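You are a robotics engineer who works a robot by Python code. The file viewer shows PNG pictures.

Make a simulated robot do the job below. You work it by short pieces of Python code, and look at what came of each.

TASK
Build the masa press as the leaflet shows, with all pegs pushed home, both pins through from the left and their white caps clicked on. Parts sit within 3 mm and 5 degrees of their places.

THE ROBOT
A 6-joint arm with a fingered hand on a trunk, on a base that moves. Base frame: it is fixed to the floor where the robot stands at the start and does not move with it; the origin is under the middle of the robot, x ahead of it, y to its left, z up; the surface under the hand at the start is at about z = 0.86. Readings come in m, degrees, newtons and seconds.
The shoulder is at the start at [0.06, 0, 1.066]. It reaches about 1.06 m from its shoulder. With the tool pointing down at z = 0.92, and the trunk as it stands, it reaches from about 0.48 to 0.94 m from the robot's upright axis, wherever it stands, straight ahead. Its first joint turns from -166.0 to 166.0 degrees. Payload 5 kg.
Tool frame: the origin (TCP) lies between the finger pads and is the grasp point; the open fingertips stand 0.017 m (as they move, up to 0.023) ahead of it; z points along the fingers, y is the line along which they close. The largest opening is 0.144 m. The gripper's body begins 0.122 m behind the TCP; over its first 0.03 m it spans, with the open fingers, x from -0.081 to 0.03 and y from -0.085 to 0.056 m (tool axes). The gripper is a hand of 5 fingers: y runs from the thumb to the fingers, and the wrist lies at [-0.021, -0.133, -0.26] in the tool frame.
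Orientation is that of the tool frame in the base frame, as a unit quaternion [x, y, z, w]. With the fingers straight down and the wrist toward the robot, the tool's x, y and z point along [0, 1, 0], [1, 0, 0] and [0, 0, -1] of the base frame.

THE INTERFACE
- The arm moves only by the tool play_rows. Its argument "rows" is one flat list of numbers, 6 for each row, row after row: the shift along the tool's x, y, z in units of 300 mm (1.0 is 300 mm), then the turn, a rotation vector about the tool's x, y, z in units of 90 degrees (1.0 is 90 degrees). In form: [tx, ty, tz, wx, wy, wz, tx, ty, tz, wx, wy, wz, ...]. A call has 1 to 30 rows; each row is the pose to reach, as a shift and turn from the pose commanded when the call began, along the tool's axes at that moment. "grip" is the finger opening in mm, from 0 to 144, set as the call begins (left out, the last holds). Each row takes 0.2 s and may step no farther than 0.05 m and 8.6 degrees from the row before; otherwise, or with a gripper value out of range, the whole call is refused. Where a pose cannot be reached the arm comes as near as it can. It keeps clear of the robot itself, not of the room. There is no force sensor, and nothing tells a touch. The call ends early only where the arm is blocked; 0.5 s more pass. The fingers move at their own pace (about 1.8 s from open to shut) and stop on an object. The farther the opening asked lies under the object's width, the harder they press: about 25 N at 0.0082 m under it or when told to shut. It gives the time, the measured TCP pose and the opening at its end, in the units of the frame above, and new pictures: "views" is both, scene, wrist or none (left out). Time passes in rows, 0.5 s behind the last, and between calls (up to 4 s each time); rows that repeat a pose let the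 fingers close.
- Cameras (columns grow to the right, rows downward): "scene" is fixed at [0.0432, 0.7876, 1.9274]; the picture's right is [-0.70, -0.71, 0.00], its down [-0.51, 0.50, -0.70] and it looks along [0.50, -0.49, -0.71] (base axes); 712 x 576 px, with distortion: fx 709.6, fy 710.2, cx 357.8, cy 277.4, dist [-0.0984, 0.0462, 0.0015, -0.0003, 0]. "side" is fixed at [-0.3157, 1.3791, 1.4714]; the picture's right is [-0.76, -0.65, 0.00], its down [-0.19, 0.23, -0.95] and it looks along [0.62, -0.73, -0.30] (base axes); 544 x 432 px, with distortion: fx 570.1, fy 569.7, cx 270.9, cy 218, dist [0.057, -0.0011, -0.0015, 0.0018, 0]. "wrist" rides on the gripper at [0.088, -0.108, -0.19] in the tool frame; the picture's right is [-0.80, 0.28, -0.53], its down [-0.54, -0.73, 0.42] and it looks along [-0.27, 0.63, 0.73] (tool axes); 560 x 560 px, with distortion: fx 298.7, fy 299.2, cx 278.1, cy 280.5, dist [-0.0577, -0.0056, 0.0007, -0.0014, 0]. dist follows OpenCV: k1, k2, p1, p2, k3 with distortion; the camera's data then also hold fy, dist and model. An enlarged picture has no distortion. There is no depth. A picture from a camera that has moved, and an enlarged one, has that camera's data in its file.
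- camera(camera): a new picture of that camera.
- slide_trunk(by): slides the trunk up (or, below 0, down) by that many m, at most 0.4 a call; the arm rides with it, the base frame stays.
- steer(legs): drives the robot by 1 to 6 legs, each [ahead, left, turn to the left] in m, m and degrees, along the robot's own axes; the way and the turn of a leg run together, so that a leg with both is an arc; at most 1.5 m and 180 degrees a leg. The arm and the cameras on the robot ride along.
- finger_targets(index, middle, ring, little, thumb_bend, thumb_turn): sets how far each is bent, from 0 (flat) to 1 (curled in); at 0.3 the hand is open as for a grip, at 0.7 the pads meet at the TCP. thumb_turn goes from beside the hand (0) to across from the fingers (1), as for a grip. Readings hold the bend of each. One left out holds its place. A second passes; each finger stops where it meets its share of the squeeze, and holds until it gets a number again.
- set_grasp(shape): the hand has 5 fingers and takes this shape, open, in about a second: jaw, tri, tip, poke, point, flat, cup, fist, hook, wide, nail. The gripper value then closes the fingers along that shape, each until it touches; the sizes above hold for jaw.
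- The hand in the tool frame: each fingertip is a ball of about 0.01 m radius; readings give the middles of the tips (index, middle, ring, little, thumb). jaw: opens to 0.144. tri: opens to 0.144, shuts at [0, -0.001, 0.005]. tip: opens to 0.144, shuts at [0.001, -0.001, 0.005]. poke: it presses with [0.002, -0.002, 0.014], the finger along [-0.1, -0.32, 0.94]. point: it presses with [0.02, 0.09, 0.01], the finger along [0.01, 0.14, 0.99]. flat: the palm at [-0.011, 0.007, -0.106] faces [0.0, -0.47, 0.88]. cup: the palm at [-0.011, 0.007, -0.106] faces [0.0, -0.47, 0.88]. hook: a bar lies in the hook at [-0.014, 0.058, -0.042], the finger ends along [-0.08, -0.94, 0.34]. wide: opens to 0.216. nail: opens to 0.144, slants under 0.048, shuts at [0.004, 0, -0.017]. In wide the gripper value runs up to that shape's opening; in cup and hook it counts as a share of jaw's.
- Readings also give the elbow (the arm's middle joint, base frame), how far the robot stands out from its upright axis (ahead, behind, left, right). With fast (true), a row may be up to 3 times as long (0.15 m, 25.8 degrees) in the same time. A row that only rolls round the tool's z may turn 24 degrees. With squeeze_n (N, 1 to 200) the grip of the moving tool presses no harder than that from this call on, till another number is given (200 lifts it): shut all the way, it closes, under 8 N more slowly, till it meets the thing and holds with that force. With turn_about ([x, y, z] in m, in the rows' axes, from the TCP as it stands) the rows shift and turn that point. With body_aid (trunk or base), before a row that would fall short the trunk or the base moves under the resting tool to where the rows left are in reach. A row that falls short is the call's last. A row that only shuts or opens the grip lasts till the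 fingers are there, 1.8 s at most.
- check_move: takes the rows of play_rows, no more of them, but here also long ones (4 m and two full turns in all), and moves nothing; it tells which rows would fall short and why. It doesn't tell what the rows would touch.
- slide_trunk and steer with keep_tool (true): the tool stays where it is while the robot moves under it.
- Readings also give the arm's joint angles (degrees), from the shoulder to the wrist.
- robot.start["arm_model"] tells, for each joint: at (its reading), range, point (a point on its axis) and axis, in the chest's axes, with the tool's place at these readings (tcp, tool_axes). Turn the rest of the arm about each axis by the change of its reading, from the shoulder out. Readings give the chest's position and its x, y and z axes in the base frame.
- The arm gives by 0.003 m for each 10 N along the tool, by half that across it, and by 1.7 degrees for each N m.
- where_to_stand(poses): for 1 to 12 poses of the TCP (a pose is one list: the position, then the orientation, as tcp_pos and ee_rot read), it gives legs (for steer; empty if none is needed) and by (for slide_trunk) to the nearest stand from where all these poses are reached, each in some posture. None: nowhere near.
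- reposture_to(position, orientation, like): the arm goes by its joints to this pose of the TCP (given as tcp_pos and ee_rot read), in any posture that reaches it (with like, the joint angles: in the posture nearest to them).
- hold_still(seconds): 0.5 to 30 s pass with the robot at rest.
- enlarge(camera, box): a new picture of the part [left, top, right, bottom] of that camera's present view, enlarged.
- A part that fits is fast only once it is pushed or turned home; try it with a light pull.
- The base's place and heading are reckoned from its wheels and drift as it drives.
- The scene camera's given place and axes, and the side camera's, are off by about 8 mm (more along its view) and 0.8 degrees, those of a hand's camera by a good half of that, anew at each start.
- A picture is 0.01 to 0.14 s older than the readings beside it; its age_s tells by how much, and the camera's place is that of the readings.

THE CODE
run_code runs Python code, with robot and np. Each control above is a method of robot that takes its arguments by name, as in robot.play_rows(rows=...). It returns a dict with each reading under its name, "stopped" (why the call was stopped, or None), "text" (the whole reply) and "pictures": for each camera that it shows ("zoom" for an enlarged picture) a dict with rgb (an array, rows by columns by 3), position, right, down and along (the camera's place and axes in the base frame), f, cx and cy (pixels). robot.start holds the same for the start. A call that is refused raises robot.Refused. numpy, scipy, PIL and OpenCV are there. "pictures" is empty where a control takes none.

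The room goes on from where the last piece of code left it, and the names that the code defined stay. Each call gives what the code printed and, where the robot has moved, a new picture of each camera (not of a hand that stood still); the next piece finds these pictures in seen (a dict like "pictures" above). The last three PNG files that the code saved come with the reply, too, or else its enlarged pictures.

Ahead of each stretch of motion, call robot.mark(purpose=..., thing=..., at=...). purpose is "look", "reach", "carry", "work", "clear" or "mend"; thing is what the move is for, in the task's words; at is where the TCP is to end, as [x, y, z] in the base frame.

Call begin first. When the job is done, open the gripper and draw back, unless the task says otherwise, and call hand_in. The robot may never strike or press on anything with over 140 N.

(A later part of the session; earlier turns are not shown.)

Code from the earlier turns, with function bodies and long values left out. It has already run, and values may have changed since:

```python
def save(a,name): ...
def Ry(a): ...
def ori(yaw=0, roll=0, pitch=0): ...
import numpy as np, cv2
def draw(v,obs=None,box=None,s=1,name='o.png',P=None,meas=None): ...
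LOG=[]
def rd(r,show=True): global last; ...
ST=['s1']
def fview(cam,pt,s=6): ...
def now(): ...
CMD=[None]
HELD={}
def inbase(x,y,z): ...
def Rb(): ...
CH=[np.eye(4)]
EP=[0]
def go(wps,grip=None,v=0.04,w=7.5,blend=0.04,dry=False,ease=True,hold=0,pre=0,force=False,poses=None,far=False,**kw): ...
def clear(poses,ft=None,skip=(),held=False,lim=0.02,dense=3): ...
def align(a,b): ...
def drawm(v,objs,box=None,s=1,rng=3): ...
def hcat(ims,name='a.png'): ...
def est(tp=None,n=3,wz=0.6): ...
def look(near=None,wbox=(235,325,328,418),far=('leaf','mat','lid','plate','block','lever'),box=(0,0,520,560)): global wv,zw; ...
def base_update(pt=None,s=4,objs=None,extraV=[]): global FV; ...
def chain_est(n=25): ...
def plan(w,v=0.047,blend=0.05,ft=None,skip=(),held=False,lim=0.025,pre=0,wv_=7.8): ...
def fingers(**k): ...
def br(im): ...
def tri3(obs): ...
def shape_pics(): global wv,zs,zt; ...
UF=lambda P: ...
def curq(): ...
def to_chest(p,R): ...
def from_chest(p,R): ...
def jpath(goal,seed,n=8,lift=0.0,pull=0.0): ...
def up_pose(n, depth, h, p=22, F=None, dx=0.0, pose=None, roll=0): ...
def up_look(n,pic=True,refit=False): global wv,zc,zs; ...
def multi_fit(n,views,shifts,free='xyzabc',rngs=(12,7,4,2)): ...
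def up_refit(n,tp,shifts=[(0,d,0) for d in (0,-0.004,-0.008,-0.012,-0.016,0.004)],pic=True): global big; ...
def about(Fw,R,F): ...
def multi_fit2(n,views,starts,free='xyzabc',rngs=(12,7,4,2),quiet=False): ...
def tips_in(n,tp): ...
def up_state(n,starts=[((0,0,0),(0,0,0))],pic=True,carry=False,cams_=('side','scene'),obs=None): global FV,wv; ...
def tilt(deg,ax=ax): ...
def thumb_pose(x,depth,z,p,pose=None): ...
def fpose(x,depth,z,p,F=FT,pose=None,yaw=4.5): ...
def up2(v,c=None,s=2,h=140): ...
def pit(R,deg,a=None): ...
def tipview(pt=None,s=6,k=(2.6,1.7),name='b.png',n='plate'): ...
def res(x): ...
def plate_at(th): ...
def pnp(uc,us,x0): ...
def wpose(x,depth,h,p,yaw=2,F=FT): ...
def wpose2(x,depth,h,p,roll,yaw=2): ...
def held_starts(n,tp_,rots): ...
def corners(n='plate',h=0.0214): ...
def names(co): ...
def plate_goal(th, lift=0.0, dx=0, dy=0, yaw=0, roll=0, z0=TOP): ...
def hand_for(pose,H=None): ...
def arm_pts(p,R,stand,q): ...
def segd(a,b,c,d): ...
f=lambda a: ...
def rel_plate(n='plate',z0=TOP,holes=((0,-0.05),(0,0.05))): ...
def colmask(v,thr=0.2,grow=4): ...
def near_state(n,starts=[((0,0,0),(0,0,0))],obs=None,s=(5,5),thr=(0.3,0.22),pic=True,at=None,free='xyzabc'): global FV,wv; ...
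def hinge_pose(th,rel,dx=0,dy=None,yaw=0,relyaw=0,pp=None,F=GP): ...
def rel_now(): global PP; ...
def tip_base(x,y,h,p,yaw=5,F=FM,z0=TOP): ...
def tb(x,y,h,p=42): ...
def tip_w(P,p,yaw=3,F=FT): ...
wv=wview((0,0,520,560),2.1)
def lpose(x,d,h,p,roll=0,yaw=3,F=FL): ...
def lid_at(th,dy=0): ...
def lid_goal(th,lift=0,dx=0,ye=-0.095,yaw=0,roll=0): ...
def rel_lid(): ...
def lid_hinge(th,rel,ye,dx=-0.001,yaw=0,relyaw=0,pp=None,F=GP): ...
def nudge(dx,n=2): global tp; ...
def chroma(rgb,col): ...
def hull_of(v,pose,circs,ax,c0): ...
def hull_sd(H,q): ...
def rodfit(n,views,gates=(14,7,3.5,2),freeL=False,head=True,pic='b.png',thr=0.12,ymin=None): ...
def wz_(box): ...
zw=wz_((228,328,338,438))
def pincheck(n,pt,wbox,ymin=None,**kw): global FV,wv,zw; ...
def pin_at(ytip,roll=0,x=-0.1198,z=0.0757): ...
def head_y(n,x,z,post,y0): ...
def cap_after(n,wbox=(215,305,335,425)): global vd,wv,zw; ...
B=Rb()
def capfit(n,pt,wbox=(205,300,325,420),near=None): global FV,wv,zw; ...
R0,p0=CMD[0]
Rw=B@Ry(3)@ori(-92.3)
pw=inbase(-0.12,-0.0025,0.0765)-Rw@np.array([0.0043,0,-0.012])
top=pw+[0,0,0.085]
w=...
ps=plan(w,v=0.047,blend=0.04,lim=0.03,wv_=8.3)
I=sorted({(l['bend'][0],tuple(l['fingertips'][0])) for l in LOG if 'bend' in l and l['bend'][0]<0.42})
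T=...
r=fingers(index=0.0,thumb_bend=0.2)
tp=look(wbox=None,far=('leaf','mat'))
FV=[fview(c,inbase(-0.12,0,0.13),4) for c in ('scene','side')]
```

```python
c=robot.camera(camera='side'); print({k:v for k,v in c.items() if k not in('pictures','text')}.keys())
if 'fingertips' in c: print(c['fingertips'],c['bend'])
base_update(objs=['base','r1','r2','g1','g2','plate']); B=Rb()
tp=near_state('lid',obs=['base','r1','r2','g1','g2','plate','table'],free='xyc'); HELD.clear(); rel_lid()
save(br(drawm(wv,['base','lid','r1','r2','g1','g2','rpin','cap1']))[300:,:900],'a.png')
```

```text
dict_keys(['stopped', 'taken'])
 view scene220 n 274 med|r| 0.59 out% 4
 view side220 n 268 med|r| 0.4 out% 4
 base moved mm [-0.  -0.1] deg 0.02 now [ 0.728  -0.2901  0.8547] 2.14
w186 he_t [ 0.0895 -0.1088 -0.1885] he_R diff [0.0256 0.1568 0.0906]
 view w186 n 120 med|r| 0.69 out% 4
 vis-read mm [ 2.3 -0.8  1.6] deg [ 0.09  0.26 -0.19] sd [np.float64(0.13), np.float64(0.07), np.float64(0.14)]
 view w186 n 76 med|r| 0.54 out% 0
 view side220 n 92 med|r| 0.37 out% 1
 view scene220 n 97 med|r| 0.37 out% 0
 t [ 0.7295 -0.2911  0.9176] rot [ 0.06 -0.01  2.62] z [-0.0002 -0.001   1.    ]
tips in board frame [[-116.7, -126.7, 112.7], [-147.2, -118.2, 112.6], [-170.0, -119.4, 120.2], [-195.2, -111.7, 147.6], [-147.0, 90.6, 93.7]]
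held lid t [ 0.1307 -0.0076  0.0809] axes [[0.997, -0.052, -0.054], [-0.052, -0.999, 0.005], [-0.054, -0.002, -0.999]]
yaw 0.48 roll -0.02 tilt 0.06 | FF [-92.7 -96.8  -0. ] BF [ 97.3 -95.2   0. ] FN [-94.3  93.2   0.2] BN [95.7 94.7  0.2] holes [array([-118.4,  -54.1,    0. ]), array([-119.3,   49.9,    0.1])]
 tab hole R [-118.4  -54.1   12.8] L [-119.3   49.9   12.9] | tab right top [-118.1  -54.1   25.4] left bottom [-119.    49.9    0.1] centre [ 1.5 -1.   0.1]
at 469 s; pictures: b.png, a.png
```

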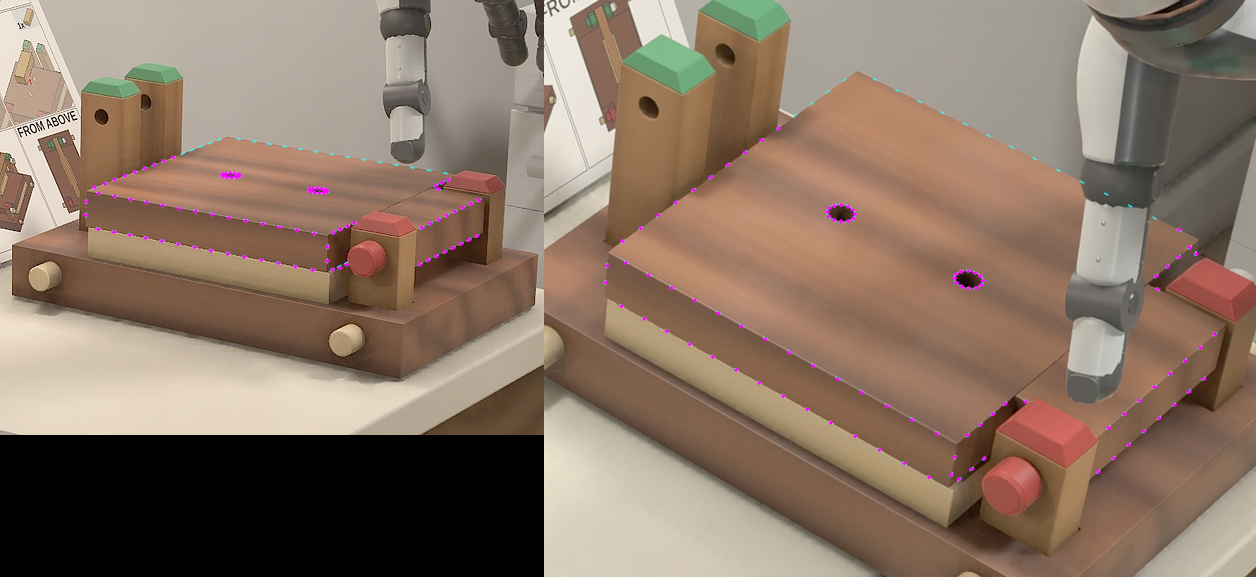

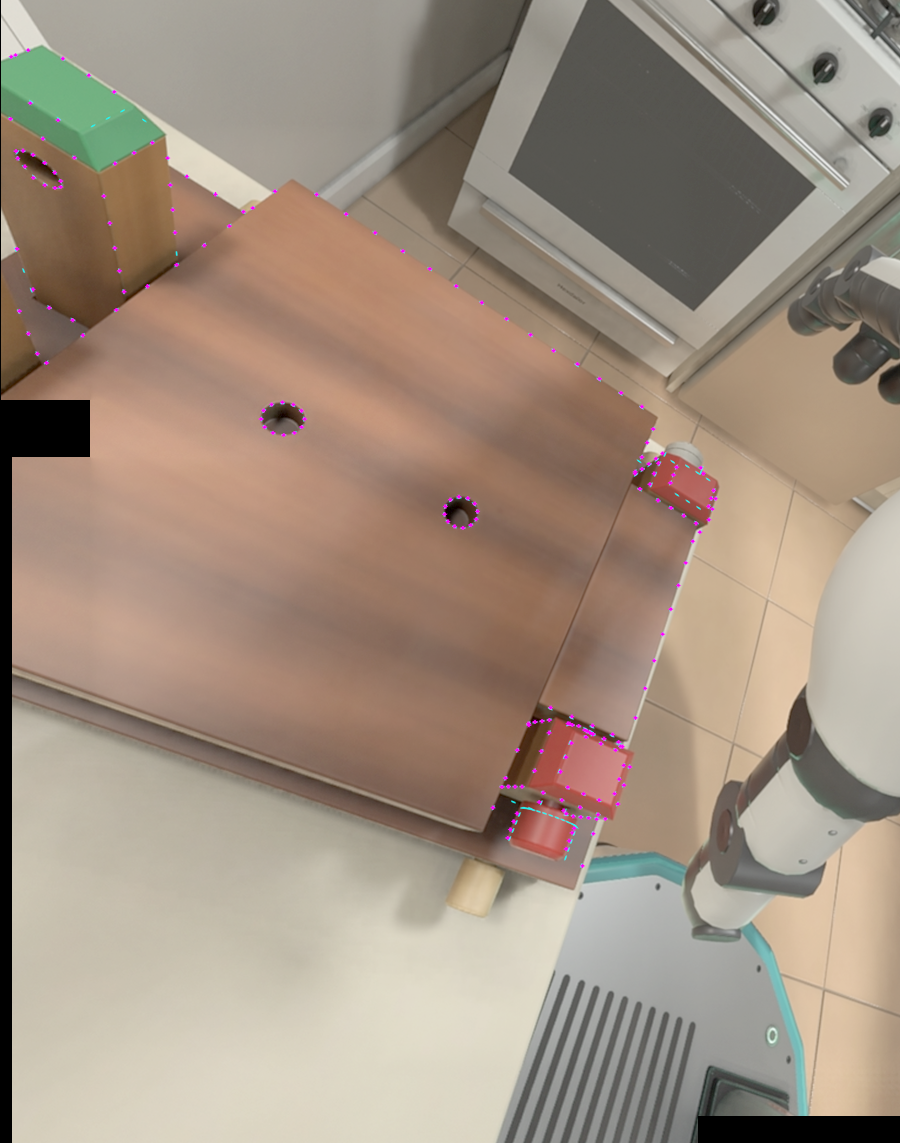

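```python
CMD[0]=est(tp); R0,p0=CMD[0]
def squeeze_pose(Tt,It,x,z,yi,hT=0.003,hI=0.005,ry=3):
    d=np.array(It)-Tt; L=np.linalg.norm(d); R=B@Ry(ry)@ori(-100); tg=B@np.array([0,-np.sqrt(L*L-(hI-hT)**2),hI-hT])/L
    R=align(R@d/L,tg)@R; return inbase(x,yi,z+hI)-R@np.array(It),R
I0=np.array([0.017,0.1353,-0.0348]); Ts=np.array([-0.0245,-0.076,0.001])
pw,Rw=squeeze_pose(Ts,I0,-0.12,0.0753,-0.0975-0.015-0.004)
FW=[list(I0),[-0.0161,0.1178,-0.0243],[-0.0392,0.1201,-0.0306],[-0.0662,0.1137,-0.0566],[-0.026,-0.088,-0.0035]]
print([(B.T@(pw+Rw@np.array(f)-inbase(0,0,0))*1000).round(1) for f in FW],clear([(pw,Rw)],ft=FW,lim=0.015))
ps=plan([(pw+[0,0,0.027],Rw)],v=0.025,ft=FW,lim=0.015,wv_=5)
robot.mark(purpose='reach',thing='red pin and its white cap',at=[float(x) for x in pw])
r=go(None,poses=ps); print(r['fingertips'],r['bend'])
def tipsbase(tp): print([(B.T@(tp[1]+tp[0]@np.array(f)-inbase(0,0,0))*1000).round(1).tolist() for f in last['fingertips']])
tp=look(wbox=None,far=('table',)); tipsbase(tp)
FV=[fview(c,inbase(-0.12,0,0.09),5) for c in ('scene','side')]
hcat([br(v['rgb']) for v in FV],'a.png')
```

```text
est-vis mm [-0.6  0.6 -0.6] deg [-0.02 -0.29  0.12]
[array([-120. , -116.5,   80.3]), array([-149.4,  -91.6,   75.1]), array([-172.1,  -90.4,   82.8]), array([-196. ,  -83.1,  111.5]), array([-118.8,  113. ,   84.6])] [(-3.6, 'r1', 'middletip', 0), (2.6, 'cap1', 'indextip', 0), (4.7, 'rpin', 'thumbtip', 0), (7.9, 'lid', 'thumbtip', 0), (11.3, 'r2', 'thumb', 0)]
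n 5 maxstep 18.0 3.5 | rows 5 end q [ 23.  14. 105. -53.  72.  71.] maxerr 0.0mm minsv 0.116 maxdq 2 elbow max 109 min 105
  [(10.9, 'r1', 'middletip', 4)]
rows 5 end q [ 23.  14. 105. -53.  72.  71.] maxerr 0.0mm minsv 0.116 maxdq 2 elbow max 109 min 105
t 470.8 tcp [0.5765, -0.2919, 0.9537] [0.991, -0.102, -0.032, -0.075] w 0.217 q [23.0, 14.0, 0.0, 105.5, -53.5, 72.1, 70.6] chest [0.0891, 0.0271, 1.0652]  
 meas-aim mm [-0.6  0.5  0.2] deg [-0.04  0.02  0.28] | meas-chain [-0.9 -0.6  0.4] [ 0.03 -0.08  0.08]
[[0.0162, 0.1359, -0.0349], [-0.0161, 0.1178, -0.0243], [-0.0392, 0.1201, -0.0306], [-0.0662, 0.1137, -0.0566], [-0.0259, -0.0896, -0.0041]] [0.0, 0.15, 0.12, 0.0, 0.25, 1.0]
w187 he_t [ 0.0878 -0.1084 -0.189 ] he_R diff [0.0835 0.0552 0.1308]
 view w187 n 158 med|r| 0.63 out% 8
 vis-read mm [ 0.8 -0.3  0.6] deg [ 0.15  0.11 -0.2 ] sd [np.float64(0.06), np.float64(0.06), np.float64(0.1)]
 pinch in base mm [-110.5   24.1   89.3]
[[-120.4, -116.8, 107.9], [-149.0, -91.5, 102.7], [-171.7, -90.3, 110.4], [-195.5, -83.1, 139.2], [-118.2, 114.6, 113.3]]
at 471 s; pictures: scene, wrist, side, a.png
```

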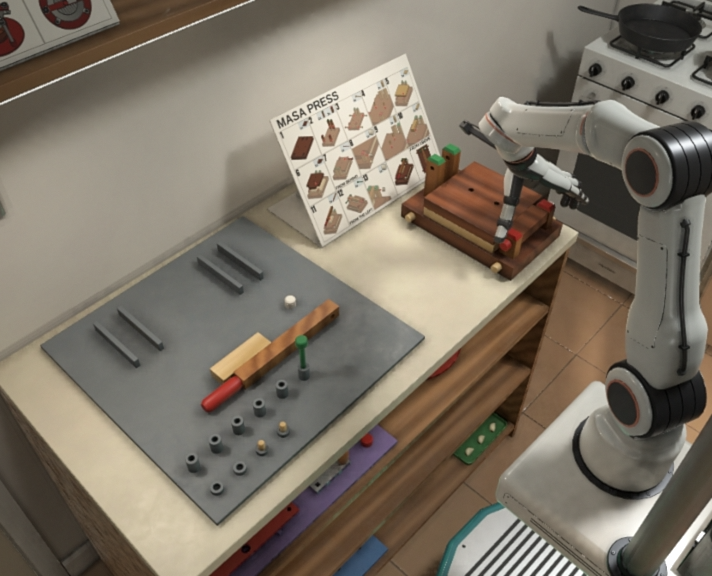

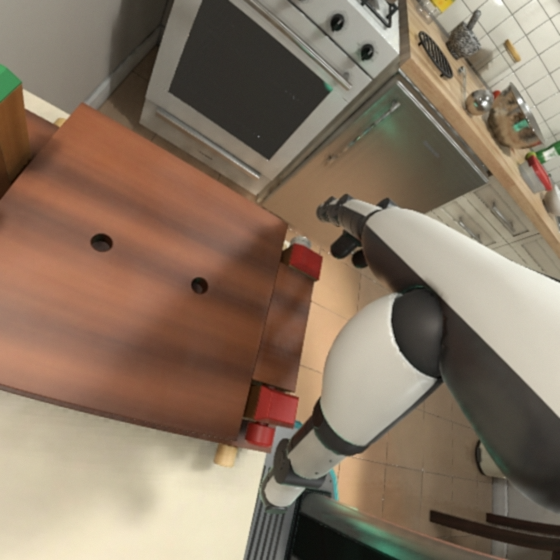

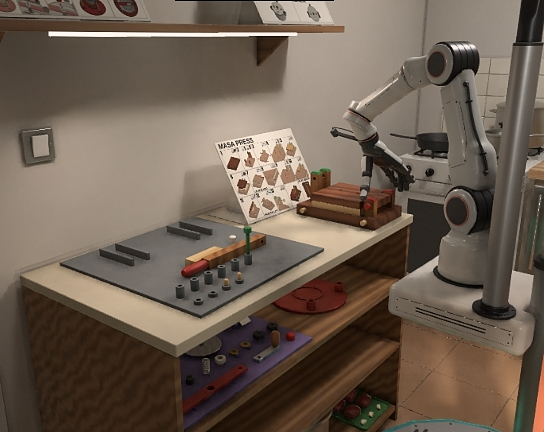

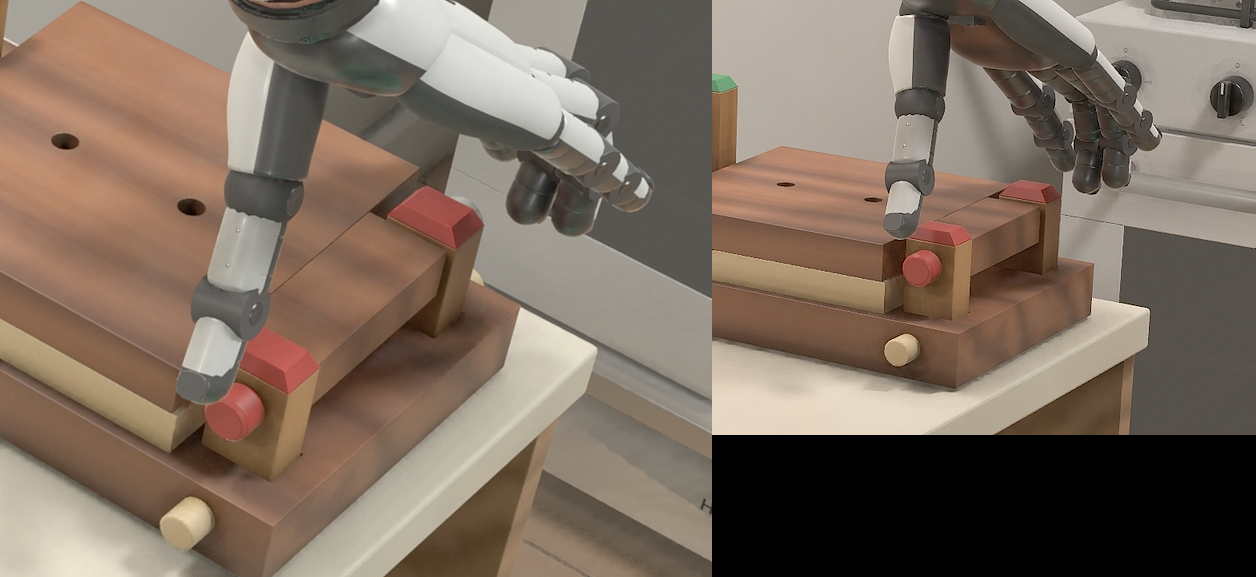

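```python
CMD[0]=est(tp)
r=fingers(middle=0.0,ring=0.0)
I0=np.array([0.0162,0.1359,-0.0349]); pw,Rw=squeeze_pose(Ts,I0,-0.1203,0.0753,-0.0975-0.015-0.0045,hT=0.002)
ps=plan([(pw,Rw)],v=0.008,lim=0.012)
r=go(None,poses=ps); print(r['fingertips'],r['bend'])
tp=look(wbox=(260,185,360,285),far=('table',)); tipsbase(tp); z2=wz_((215,385,335,505))
FV=[fview(c,inbase(-0.12,0,0.09),5) for c in ('scene','side')]
hcat([br(v['rgb']) for v in FV],'a.png'); hcat([br(zw['rgb']),br(z2['rgb'])],'b.png')
```

```text
est-vis mm [ 0.   0.2 -0.2] deg [-0.04 -0.01  0.03]
t 472.1 tcp [0.5764, -0.2921, 0.954] [0.992, -0.101, -0.033, -0.074] w 0.2171 q [23.1, 14.0, 0.0, 105.6, -53.5, 72.1, 70.5] chest [0.0891, 0.0271, 1.0652]  
[[0.0162, 0.1359, -0.0349], [-0.0142, 0.1108, -0.0099], [-0.0439, 0.1149, -0.0199], [-0.0662, 0.1137, -0.0566], [-0.0248, -0.0903, -0.0041]] [0.0, 0.19, 0.15, 0.0, 0.23, 1.0] 0.2171
n 6 maxstep 6.0 0.1 | rows 6 end q [ 23.  16. 107. -54.  68.  74.] maxerr 0.0mm minsv 0.115 maxdq 1 elbow max 107 min 105
  [(-8.8, 'r1', 'middletip', 4), (0.8, 'lid', 'middletip', 5), (1.9, 'cap1', 'middletip', 5), (6.1, 'rpin', 'thumbtip', 5), (9.8, 'base', 'middletip', 5)]
rows 6 end q [ 23.  16. 107. -54.  68.  74.] maxerr 0.0mm minsv 0.115 maxdq 1 elbow max 107 min 105
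t 473.8 tcp [0.5766, -0.2913, 0.9228] [0.992, -0.101, -0.033, -0.074] w 0.2178 q [23.1, 16.1, 0.0, 107.3, -53.5, 68.1, 74.4] chest [0.0891, 0.0271, 1.0652]  
 meas-aim mm [-0.5  1.1 -3. ] deg [0.09 0.15 0.19] | meas-chain [-0.6  0.3 -2.2] [0.21 0.19 0.09]
[[0.0162, 0.1359, -0.0349], [-0.0158, 0.1265, -0.0139], [-0.045, 0.129, -0.0264], [-0.0662, 0.1137, -0.0566], [-0.0267, -0.0895, -0.004]] [0.0, 0.12, 0.06, 0.0, 0.29, 1.0]
w188 he_t [ 0.0877 -0.1071 -0.1903] he_R diff [0.1204 0.1669 0.0195]
 view w188 n 117 med|r| 0.67 out% 7
 vis-read mm [ 0.7 -1.   1.7] deg [ 0.29  0.01 -0.23] sd [np.float64(0.05), np.float64(0.06), np.float64(0.1)]
 pinch in base mm [-110.6   24.    59.6]
[[-120.2, -117.0, 78.1], [-150.8, -98.6, 61.3], [-179.2, -97.5, 75.7], [-195.3, -83.4, 109.4], [-119.3, 114.5, 83.6]]
at 474 s; pictures: scene, wrist, side, a.png, b.png
```

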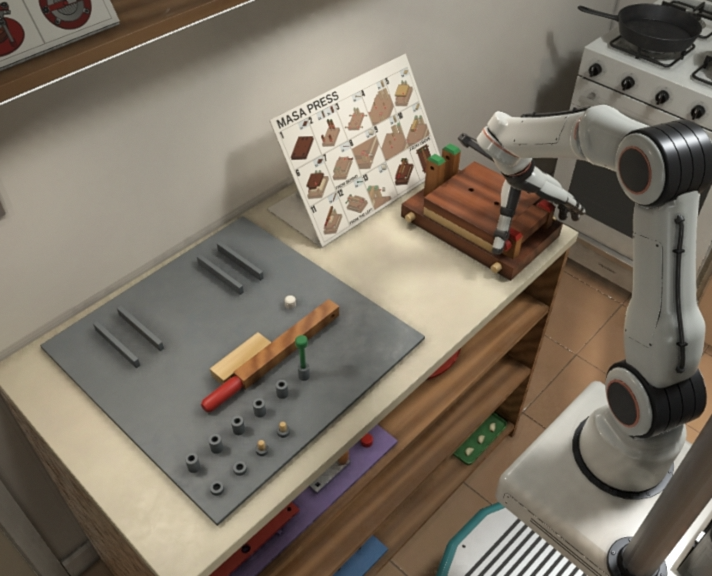

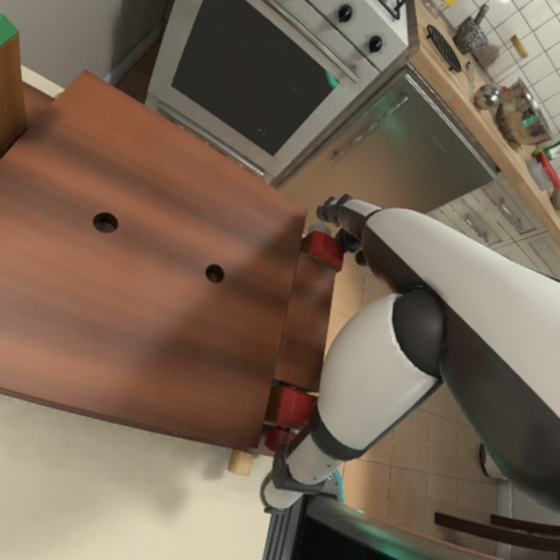

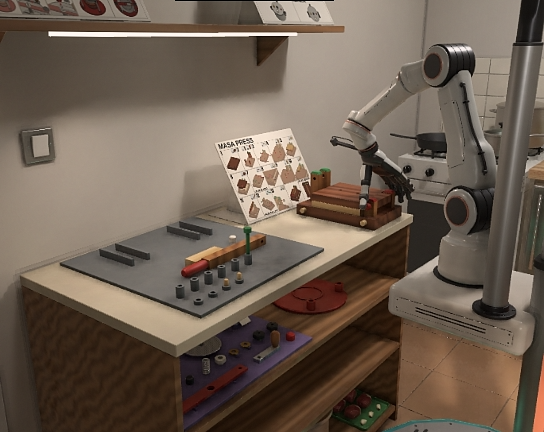

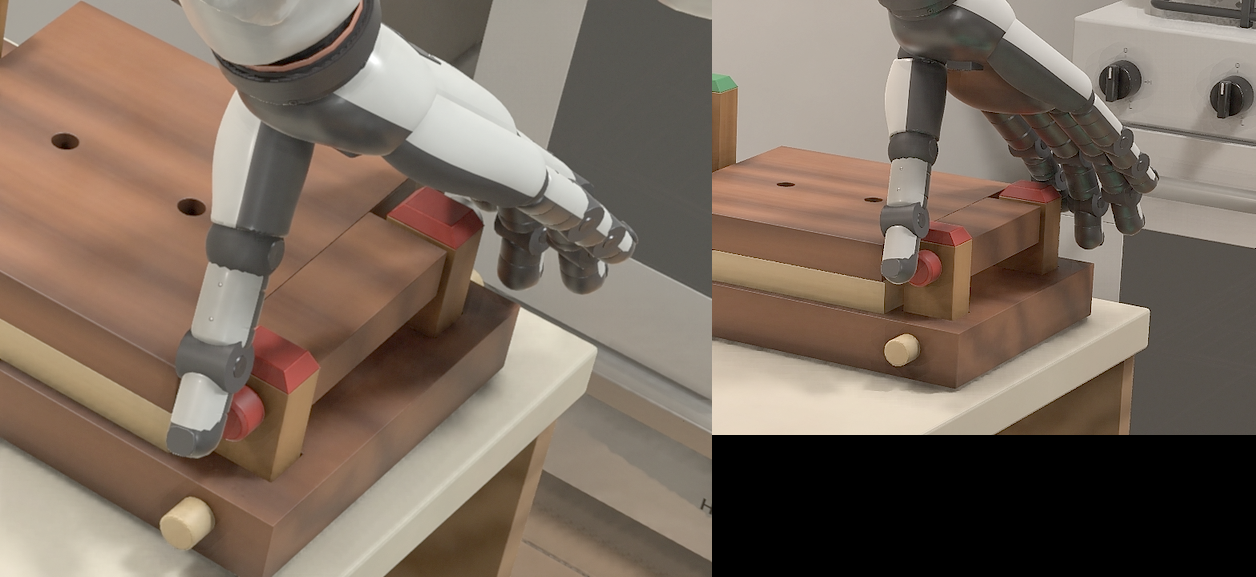

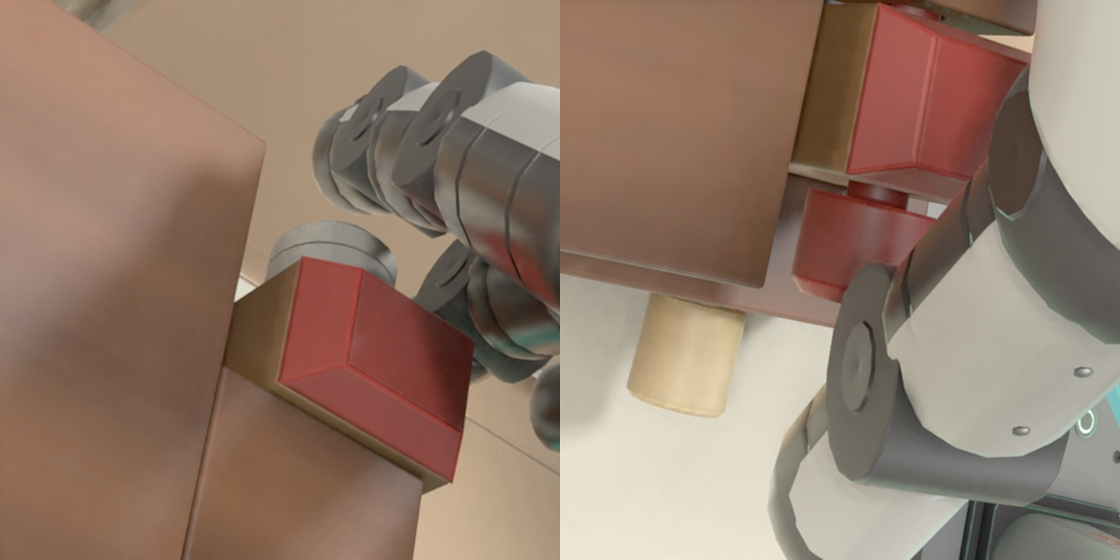

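```python
R0,p0=CMD[0]; p1=p0+B@[0,0.004,0.001]
robot.mark(purpose='work',thing='white cap: click onto the red pin',at=[float(x) for x in p1])
r=go(None,poses=[(p0+B@[0,0.002,0.001],R0),(p1,R0)],squeeze_n=40); print(r['fingertips'],r['bend'])
def sq_look():
    global tp,z2,FV
    tp=look(wbox=(280,190,360,270),far=('table',)); tipsbase(tp); z2=wz_((235,385,335,485))
    FV=[fview(c,inbase(-0.12,0,0.09),6) for c in ('scene','side')]
    hcat([br(v['rgb']) for v in FV],'a.png'); hcat([br(zw['rgb']),br(z2['rgb'])],'b.png')
sq_look()
```

```text
rows 2 end q [ 23.  16. 107. -54.  69.  75.] maxerr 0.0mm minsv 0.115 maxdq 0 elbow max 107 min 107
t 474.7 tcp [0.5766, -0.2869, 0.9258] [0.992, -0.101, -0.033, -0.074] w 0.2168 q [22.7, 15.6, 0.0, 107.7, -53.5, 68.4, 74.5] chest [0.0891, 0.0271, 1.0652]  
 meas-aim mm [-0.6  1.5 -1. ] deg [0.09 0.15 0.19] | meas-chain [-0.6  0.6 -0.2] [0.2  0.18 0.09]
[[0.0162, 0.1359, -0.0349], [-0.0148, 0.1394, -0.0183], [-0.0468, 0.1379, -0.0327], [-0.0662, 0.1137, -0.0566], [-0.0267, -0.0895, -0.004]] [0.0, 0.06, 0.0, 0.0, 0.24, 1.0]
w189 he_t [ 0.0868 -0.1086 -0.19  ] he_R diff [0.08   0.1897 0.0876]
 view w189 n 125 med|r| 0.66 out% 10
 vis-read mm [ 0.1 -1.8  0.8] deg [ 0.23 -0.1  -0.23] sd [np.float64(0.05), np.float64(0.06), np.float64(0.1)]
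 pinch in base mm [-111.3   27.7   61.6]
[[-120.9, -113.3, 80.3], [-152.8, -108.3, 65.9], [-183.1, -103.1, 82.8], [-196.1, -79.7, 111.4], [-120.0, 118.2, 85.5]]
at 475 s; pictures: scene, wrist, side, a.png, b.png
```

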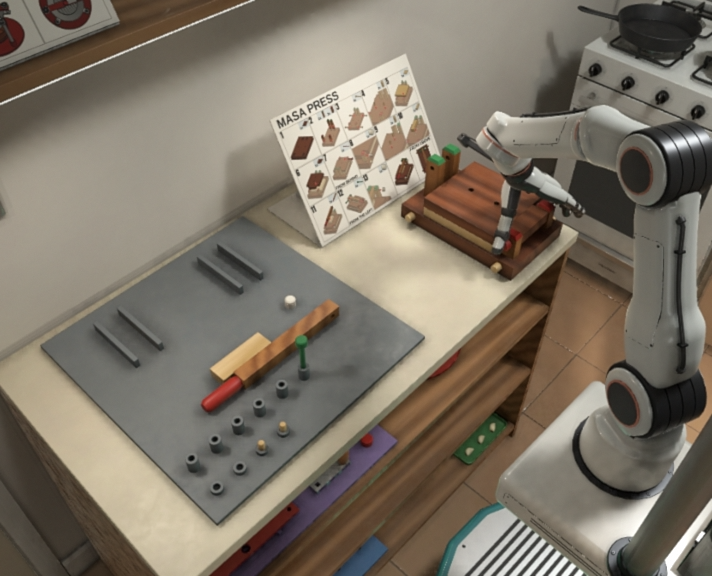

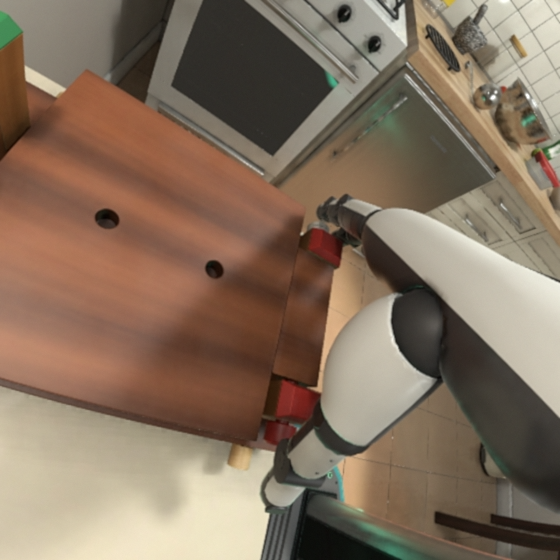

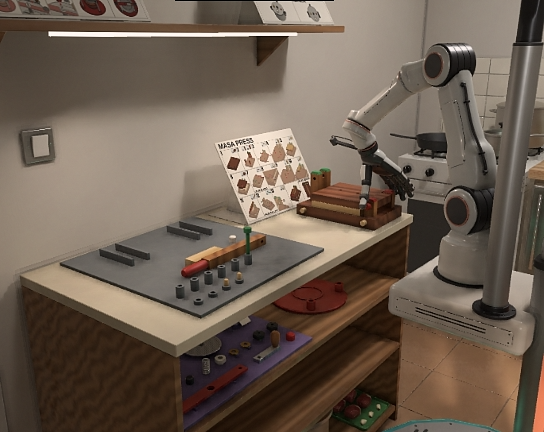

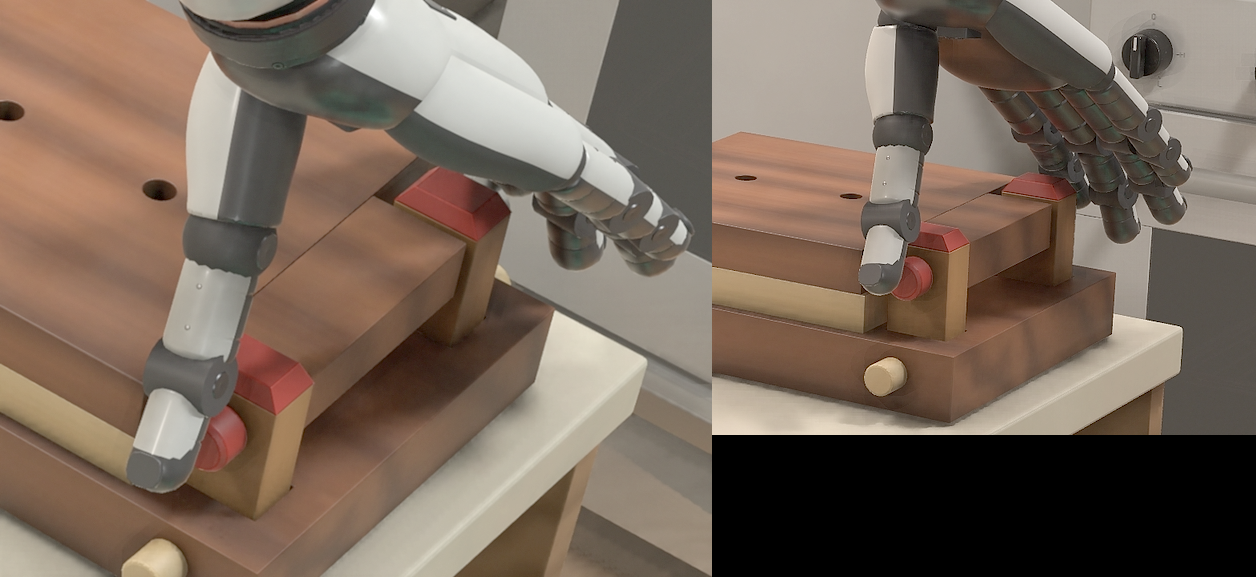

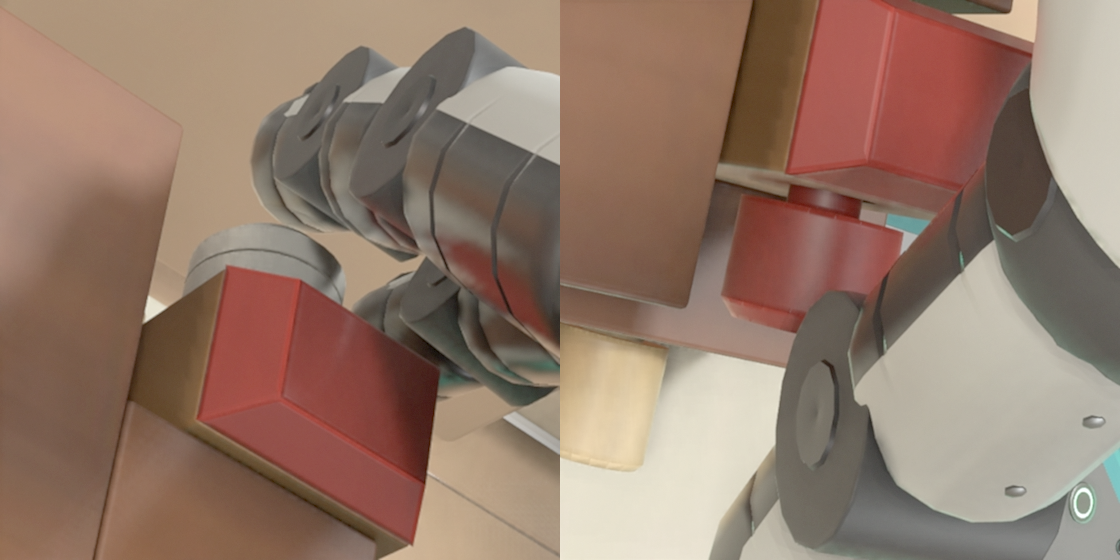

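```python
r=fingers(thumb_bend=0.37); r=rd(robot.hold_still(seconds=0.6)); LOG[-1].update(chain=CH[0].copy(),st=ST[0],ep=EP[0]); print(r['fingertips'],r['bend'])
Rn,pn=now(); Rc,pc=chain_est(); print('meas-chain',(pn-pc)*1000)
sq_look()
```

```text
t 475.7 tcp [0.5766, -0.287, 0.9257] [0.991, -0.101, -0.032, -0.075] w 0.2103 q [22.7, 15.6, 0.0, 107.7, -53.5, 68.4, 74.5] chest [0.0891, 0.0271, 1.0651]  
[[0.0162, 0.1359, -0.0349], [-0.0149, 0.1511, -0.0263], [-0.0467, 0.1397, -0.0344], [-0.0662, 0.1137, -0.0566], [-0.027, -0.0836, -0.0016]] [0.0, 0.0, 0.0, 0.0, 0.24, 1.0] 0.2103
t 476.3 tcp [0.5766, -0.287, 0.9256] [0.992, -0.101, -0.033, -0.074] w 0.2103 q [22.7, 15.7, 0.0, 107.7, -53.5, 68.4, 74.5] chest [0.0891, 0.0271, 1.0652]  
[[0.0162, 0.1359, -0.0349], [-0.0149, 0.1511, -0.0263], [-0.0467, 0.1397, -0.0344], [-0.0662, 0.1137, -0.0566], [-0.0261, -0.0817, -0.0018]] [0.0, 0.0, 0.0, 0.0, 0.27, 1.0]
meas-chain [-0.4644  0.395  -0.2739]
w190 he_t [ 0.0869 -0.1085 -0.19  ] he_R diff [0.1111 0.1558 0.091 ]
 view w190 n 132 med|r| 0.65 out% 10
 vis-read mm [ 0.1 -1.7  0.8] deg [ 0.25 -0.04 -0.24] sd [np.float64(0.05), np.float64(0.06), np.float64(0.1)]
 pinch in base mm [-111.3   27.6   61.4]
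[[-120.9, -113.3, 80.0], [-154.8, -120.9, 71.9], [-183.3, -105.1, 84.1], [-196.1, -79.7, 111.3], [-121.0, 110.8, 82.0]]
at 476 s; pictures: scene, wrist, side, a.png, b.png
```

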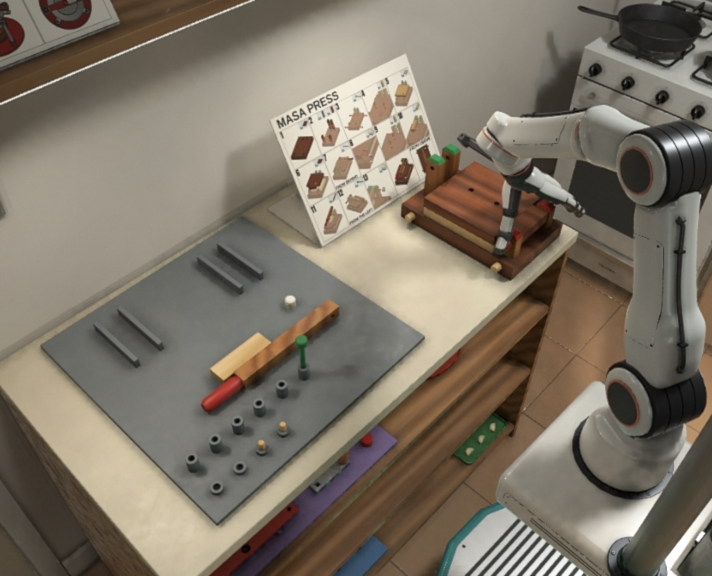

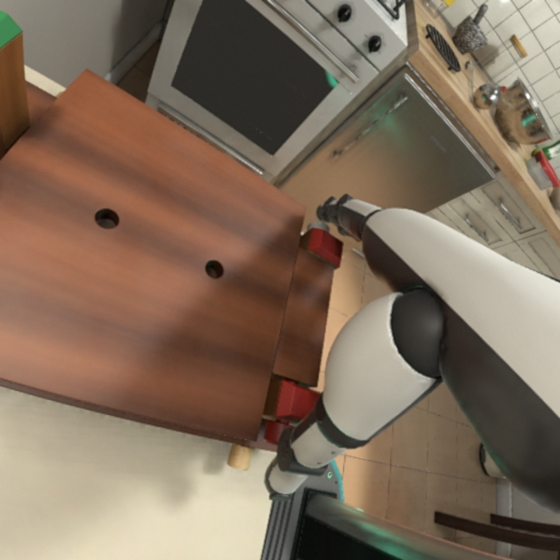

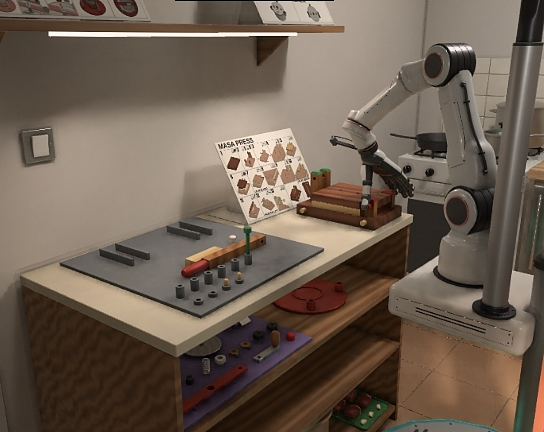

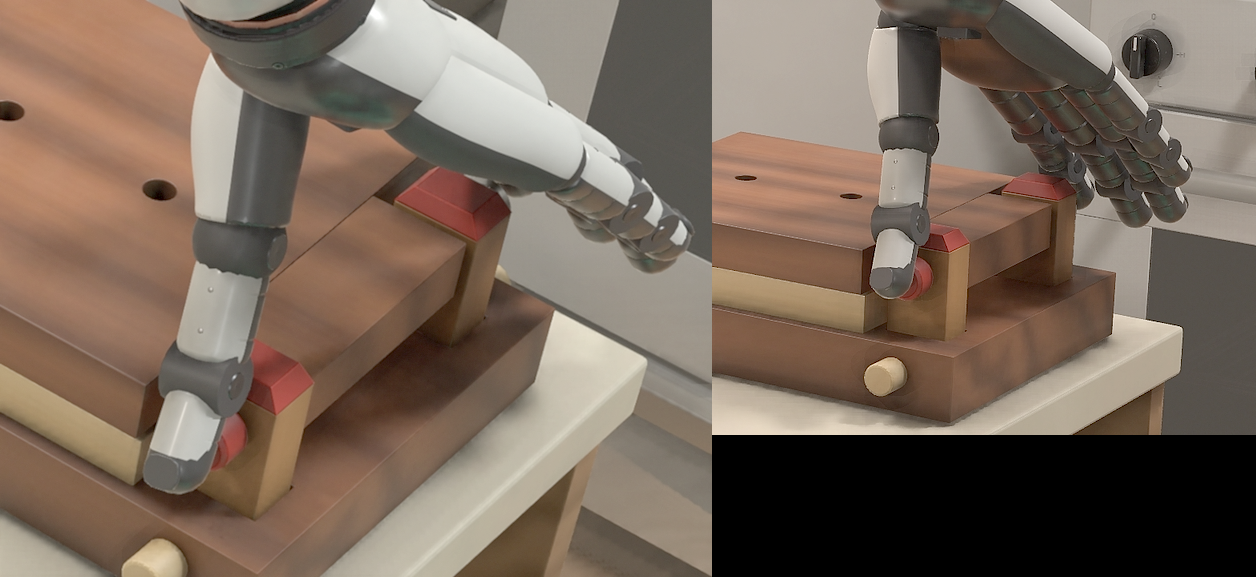

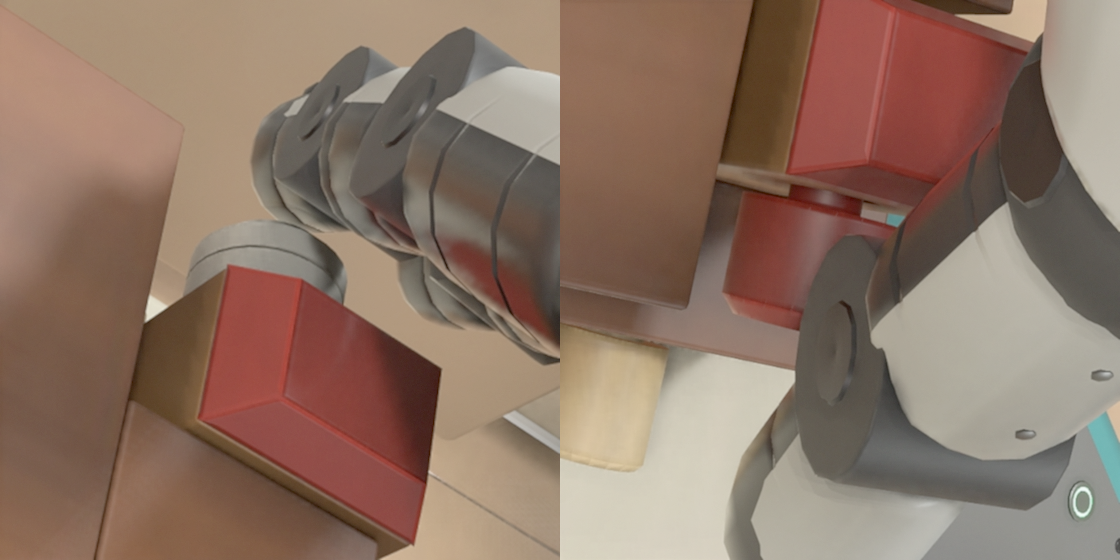

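```python
def wait(s):
    r=rd(robot.hold_still(seconds=s)); LOG[-1].update(chain=CH[0].copy(),st=ST[0],ep=EP[0]); print(r['fingertips'][0],r['fingertips'][4],r['bend'])
    Rn,pn=now(); Rc,pc=chain_est(); print('meas-chain',((pn-pc)*1000).round(1))
wait(1.0); sq_look()
```

```text
t 477.3 tcp [0.5766, -0.287, 0.9256] [0.992, -0.101, -0.033, -0.074] w 0.2103 q [22.7, 15.7, 0.0, 107.7, -53.5, 68.4, 74.5] chest [0.0891, 0.0271, 1.0652]  
[0.0162, 0.1359, -0.0349] [-0.0261, -0.0817, -0.0018] [0.0, 0.0, 0.0, 0.0, 0.28, 1.0]
meas-chain [-0.3  0.3 -0.2]
w191 he_t [ 0.0869 -0.1085 -0.19  ] he_R diff [0.1127 0.1598 0.0879]
 view w191 n 133 med|r| 0.71 out% 11
 vis-read mm [ 0.1 -1.7  0.8] deg [ 0.25 -0.05 -0.22] sd [np.float64(0.05), np.float64(0.06), np.float64(0.09)]
 pinch in base mm [-111.3   27.6   61.4]
[[-120.9, -113.3, 80.0], [-154.8, -120.9, 71.9], [-183.2, -105.2, 84.1], [-196.0, -79.8, 111.3], [-121.0, 110.8, 82.0]]
at 477 s; pictures: scene, wrist, side, a.png, b.png
```

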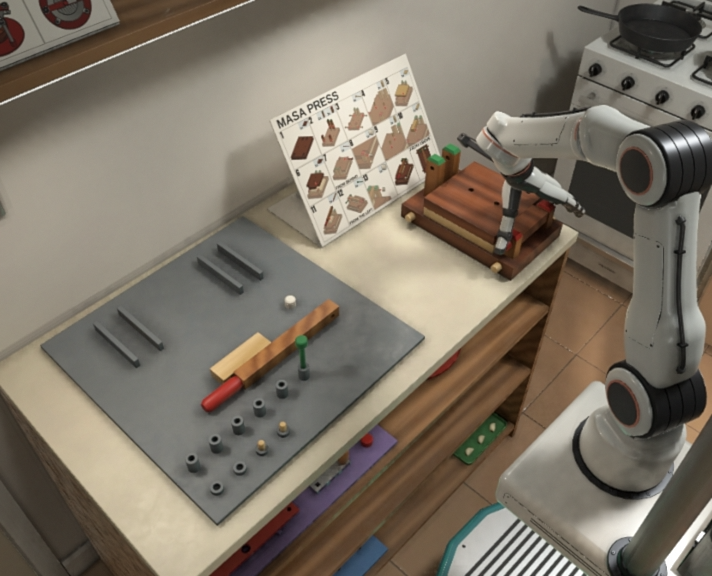

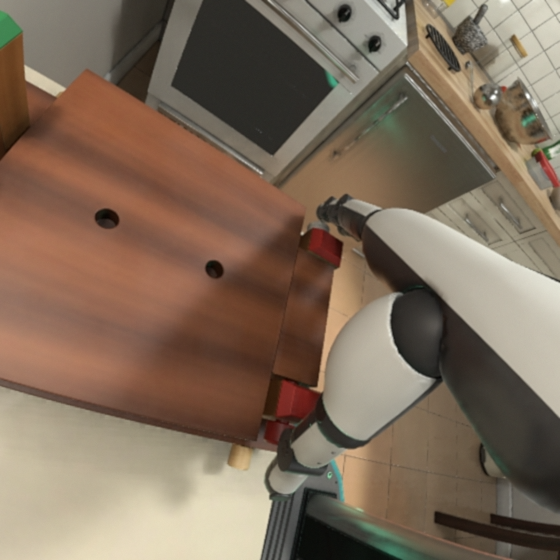

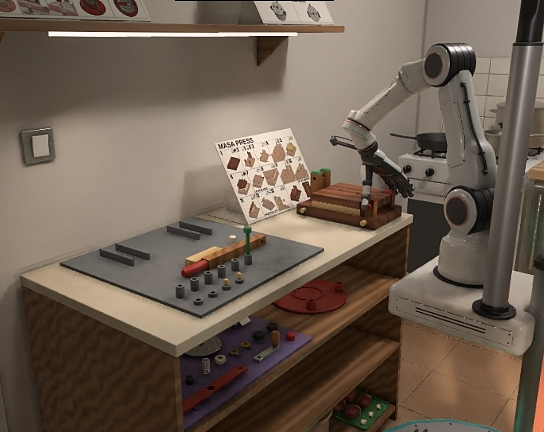

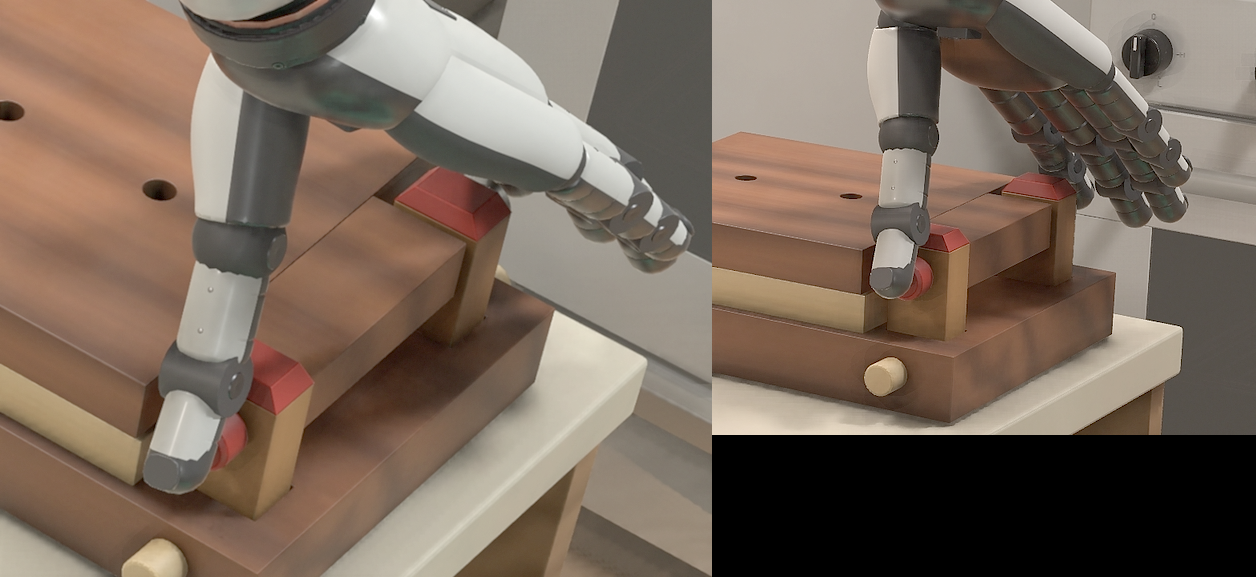

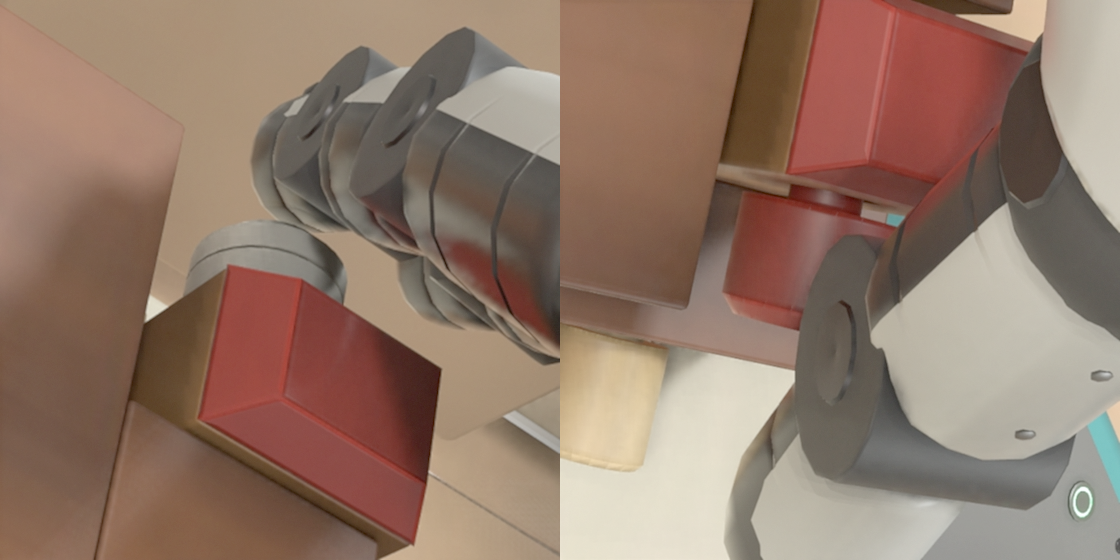

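```python
r=fingers(index=0.14,thumb_bend=0.45); wait(0.6); sq_look()
```

```text
t 478.5 tcp [0.5781, -0.2913, 0.928] [0.992, -0.1, -0.031, -0.067] w 0.2023 q [22.6, 15.5, 0.0, 107.6, -54.4, 68.4, 74.9] chest [0.0889, 0.0269, 1.0652]  
[[0.0121, 0.1312, -0.0274], [-0.0149, 0.1511, -0.0263], [-0.0467, 0.1397, -0.0344], [-0.0662, 0.1137, -0.0566], [-0.0225, -0.0824, -0.0009]] [0.03, 0.0, 0.0, 0.0, 0.22, 1.0] 0.2023
t 479.1 tcp [0.5782, -0.2915, 0.9279] [0.992, -0.1, -0.031, -0.066] w 0.2042 q [22.5, 15.5, 0.0, 107.7, -54.6, 68.4, 75.2] chest [0.089, 0.0268, 1.0652]  
[0.0112, 0.1304, -0.027] [-0.02, -0.0854, -0.0013] [0.03, 0.0, 0.0, 0.0, 0.28, 1.0]
meas-chain [ 1.6 -3.8  1.9]
w192 he_t [ 0.0863 -0.1088 -0.1898] he_R diff [ 0.0897  0.0939 -0.0226]
 view w192 n 137 med|r| 0.93 out% 7
 vis-read mm [-0.7 -1.1  1.4] deg [ 0.32 -0.07  0.06] sd [np.float64(0.05), np.float64(0.06), np.float64(0.09)]
 pinch in base mm [-110.4   23.7   64.3]
[[-123.3, -109.6, 78.2], [-152.8, -125.0, 76.8], [-181.5, -109.2, 88.7], [-194.5, -83.5, 115.5], [-114.1, 109.7, 83.1]]
at 479 s; pictures: scene, wrist, side, a.png, b.png
```

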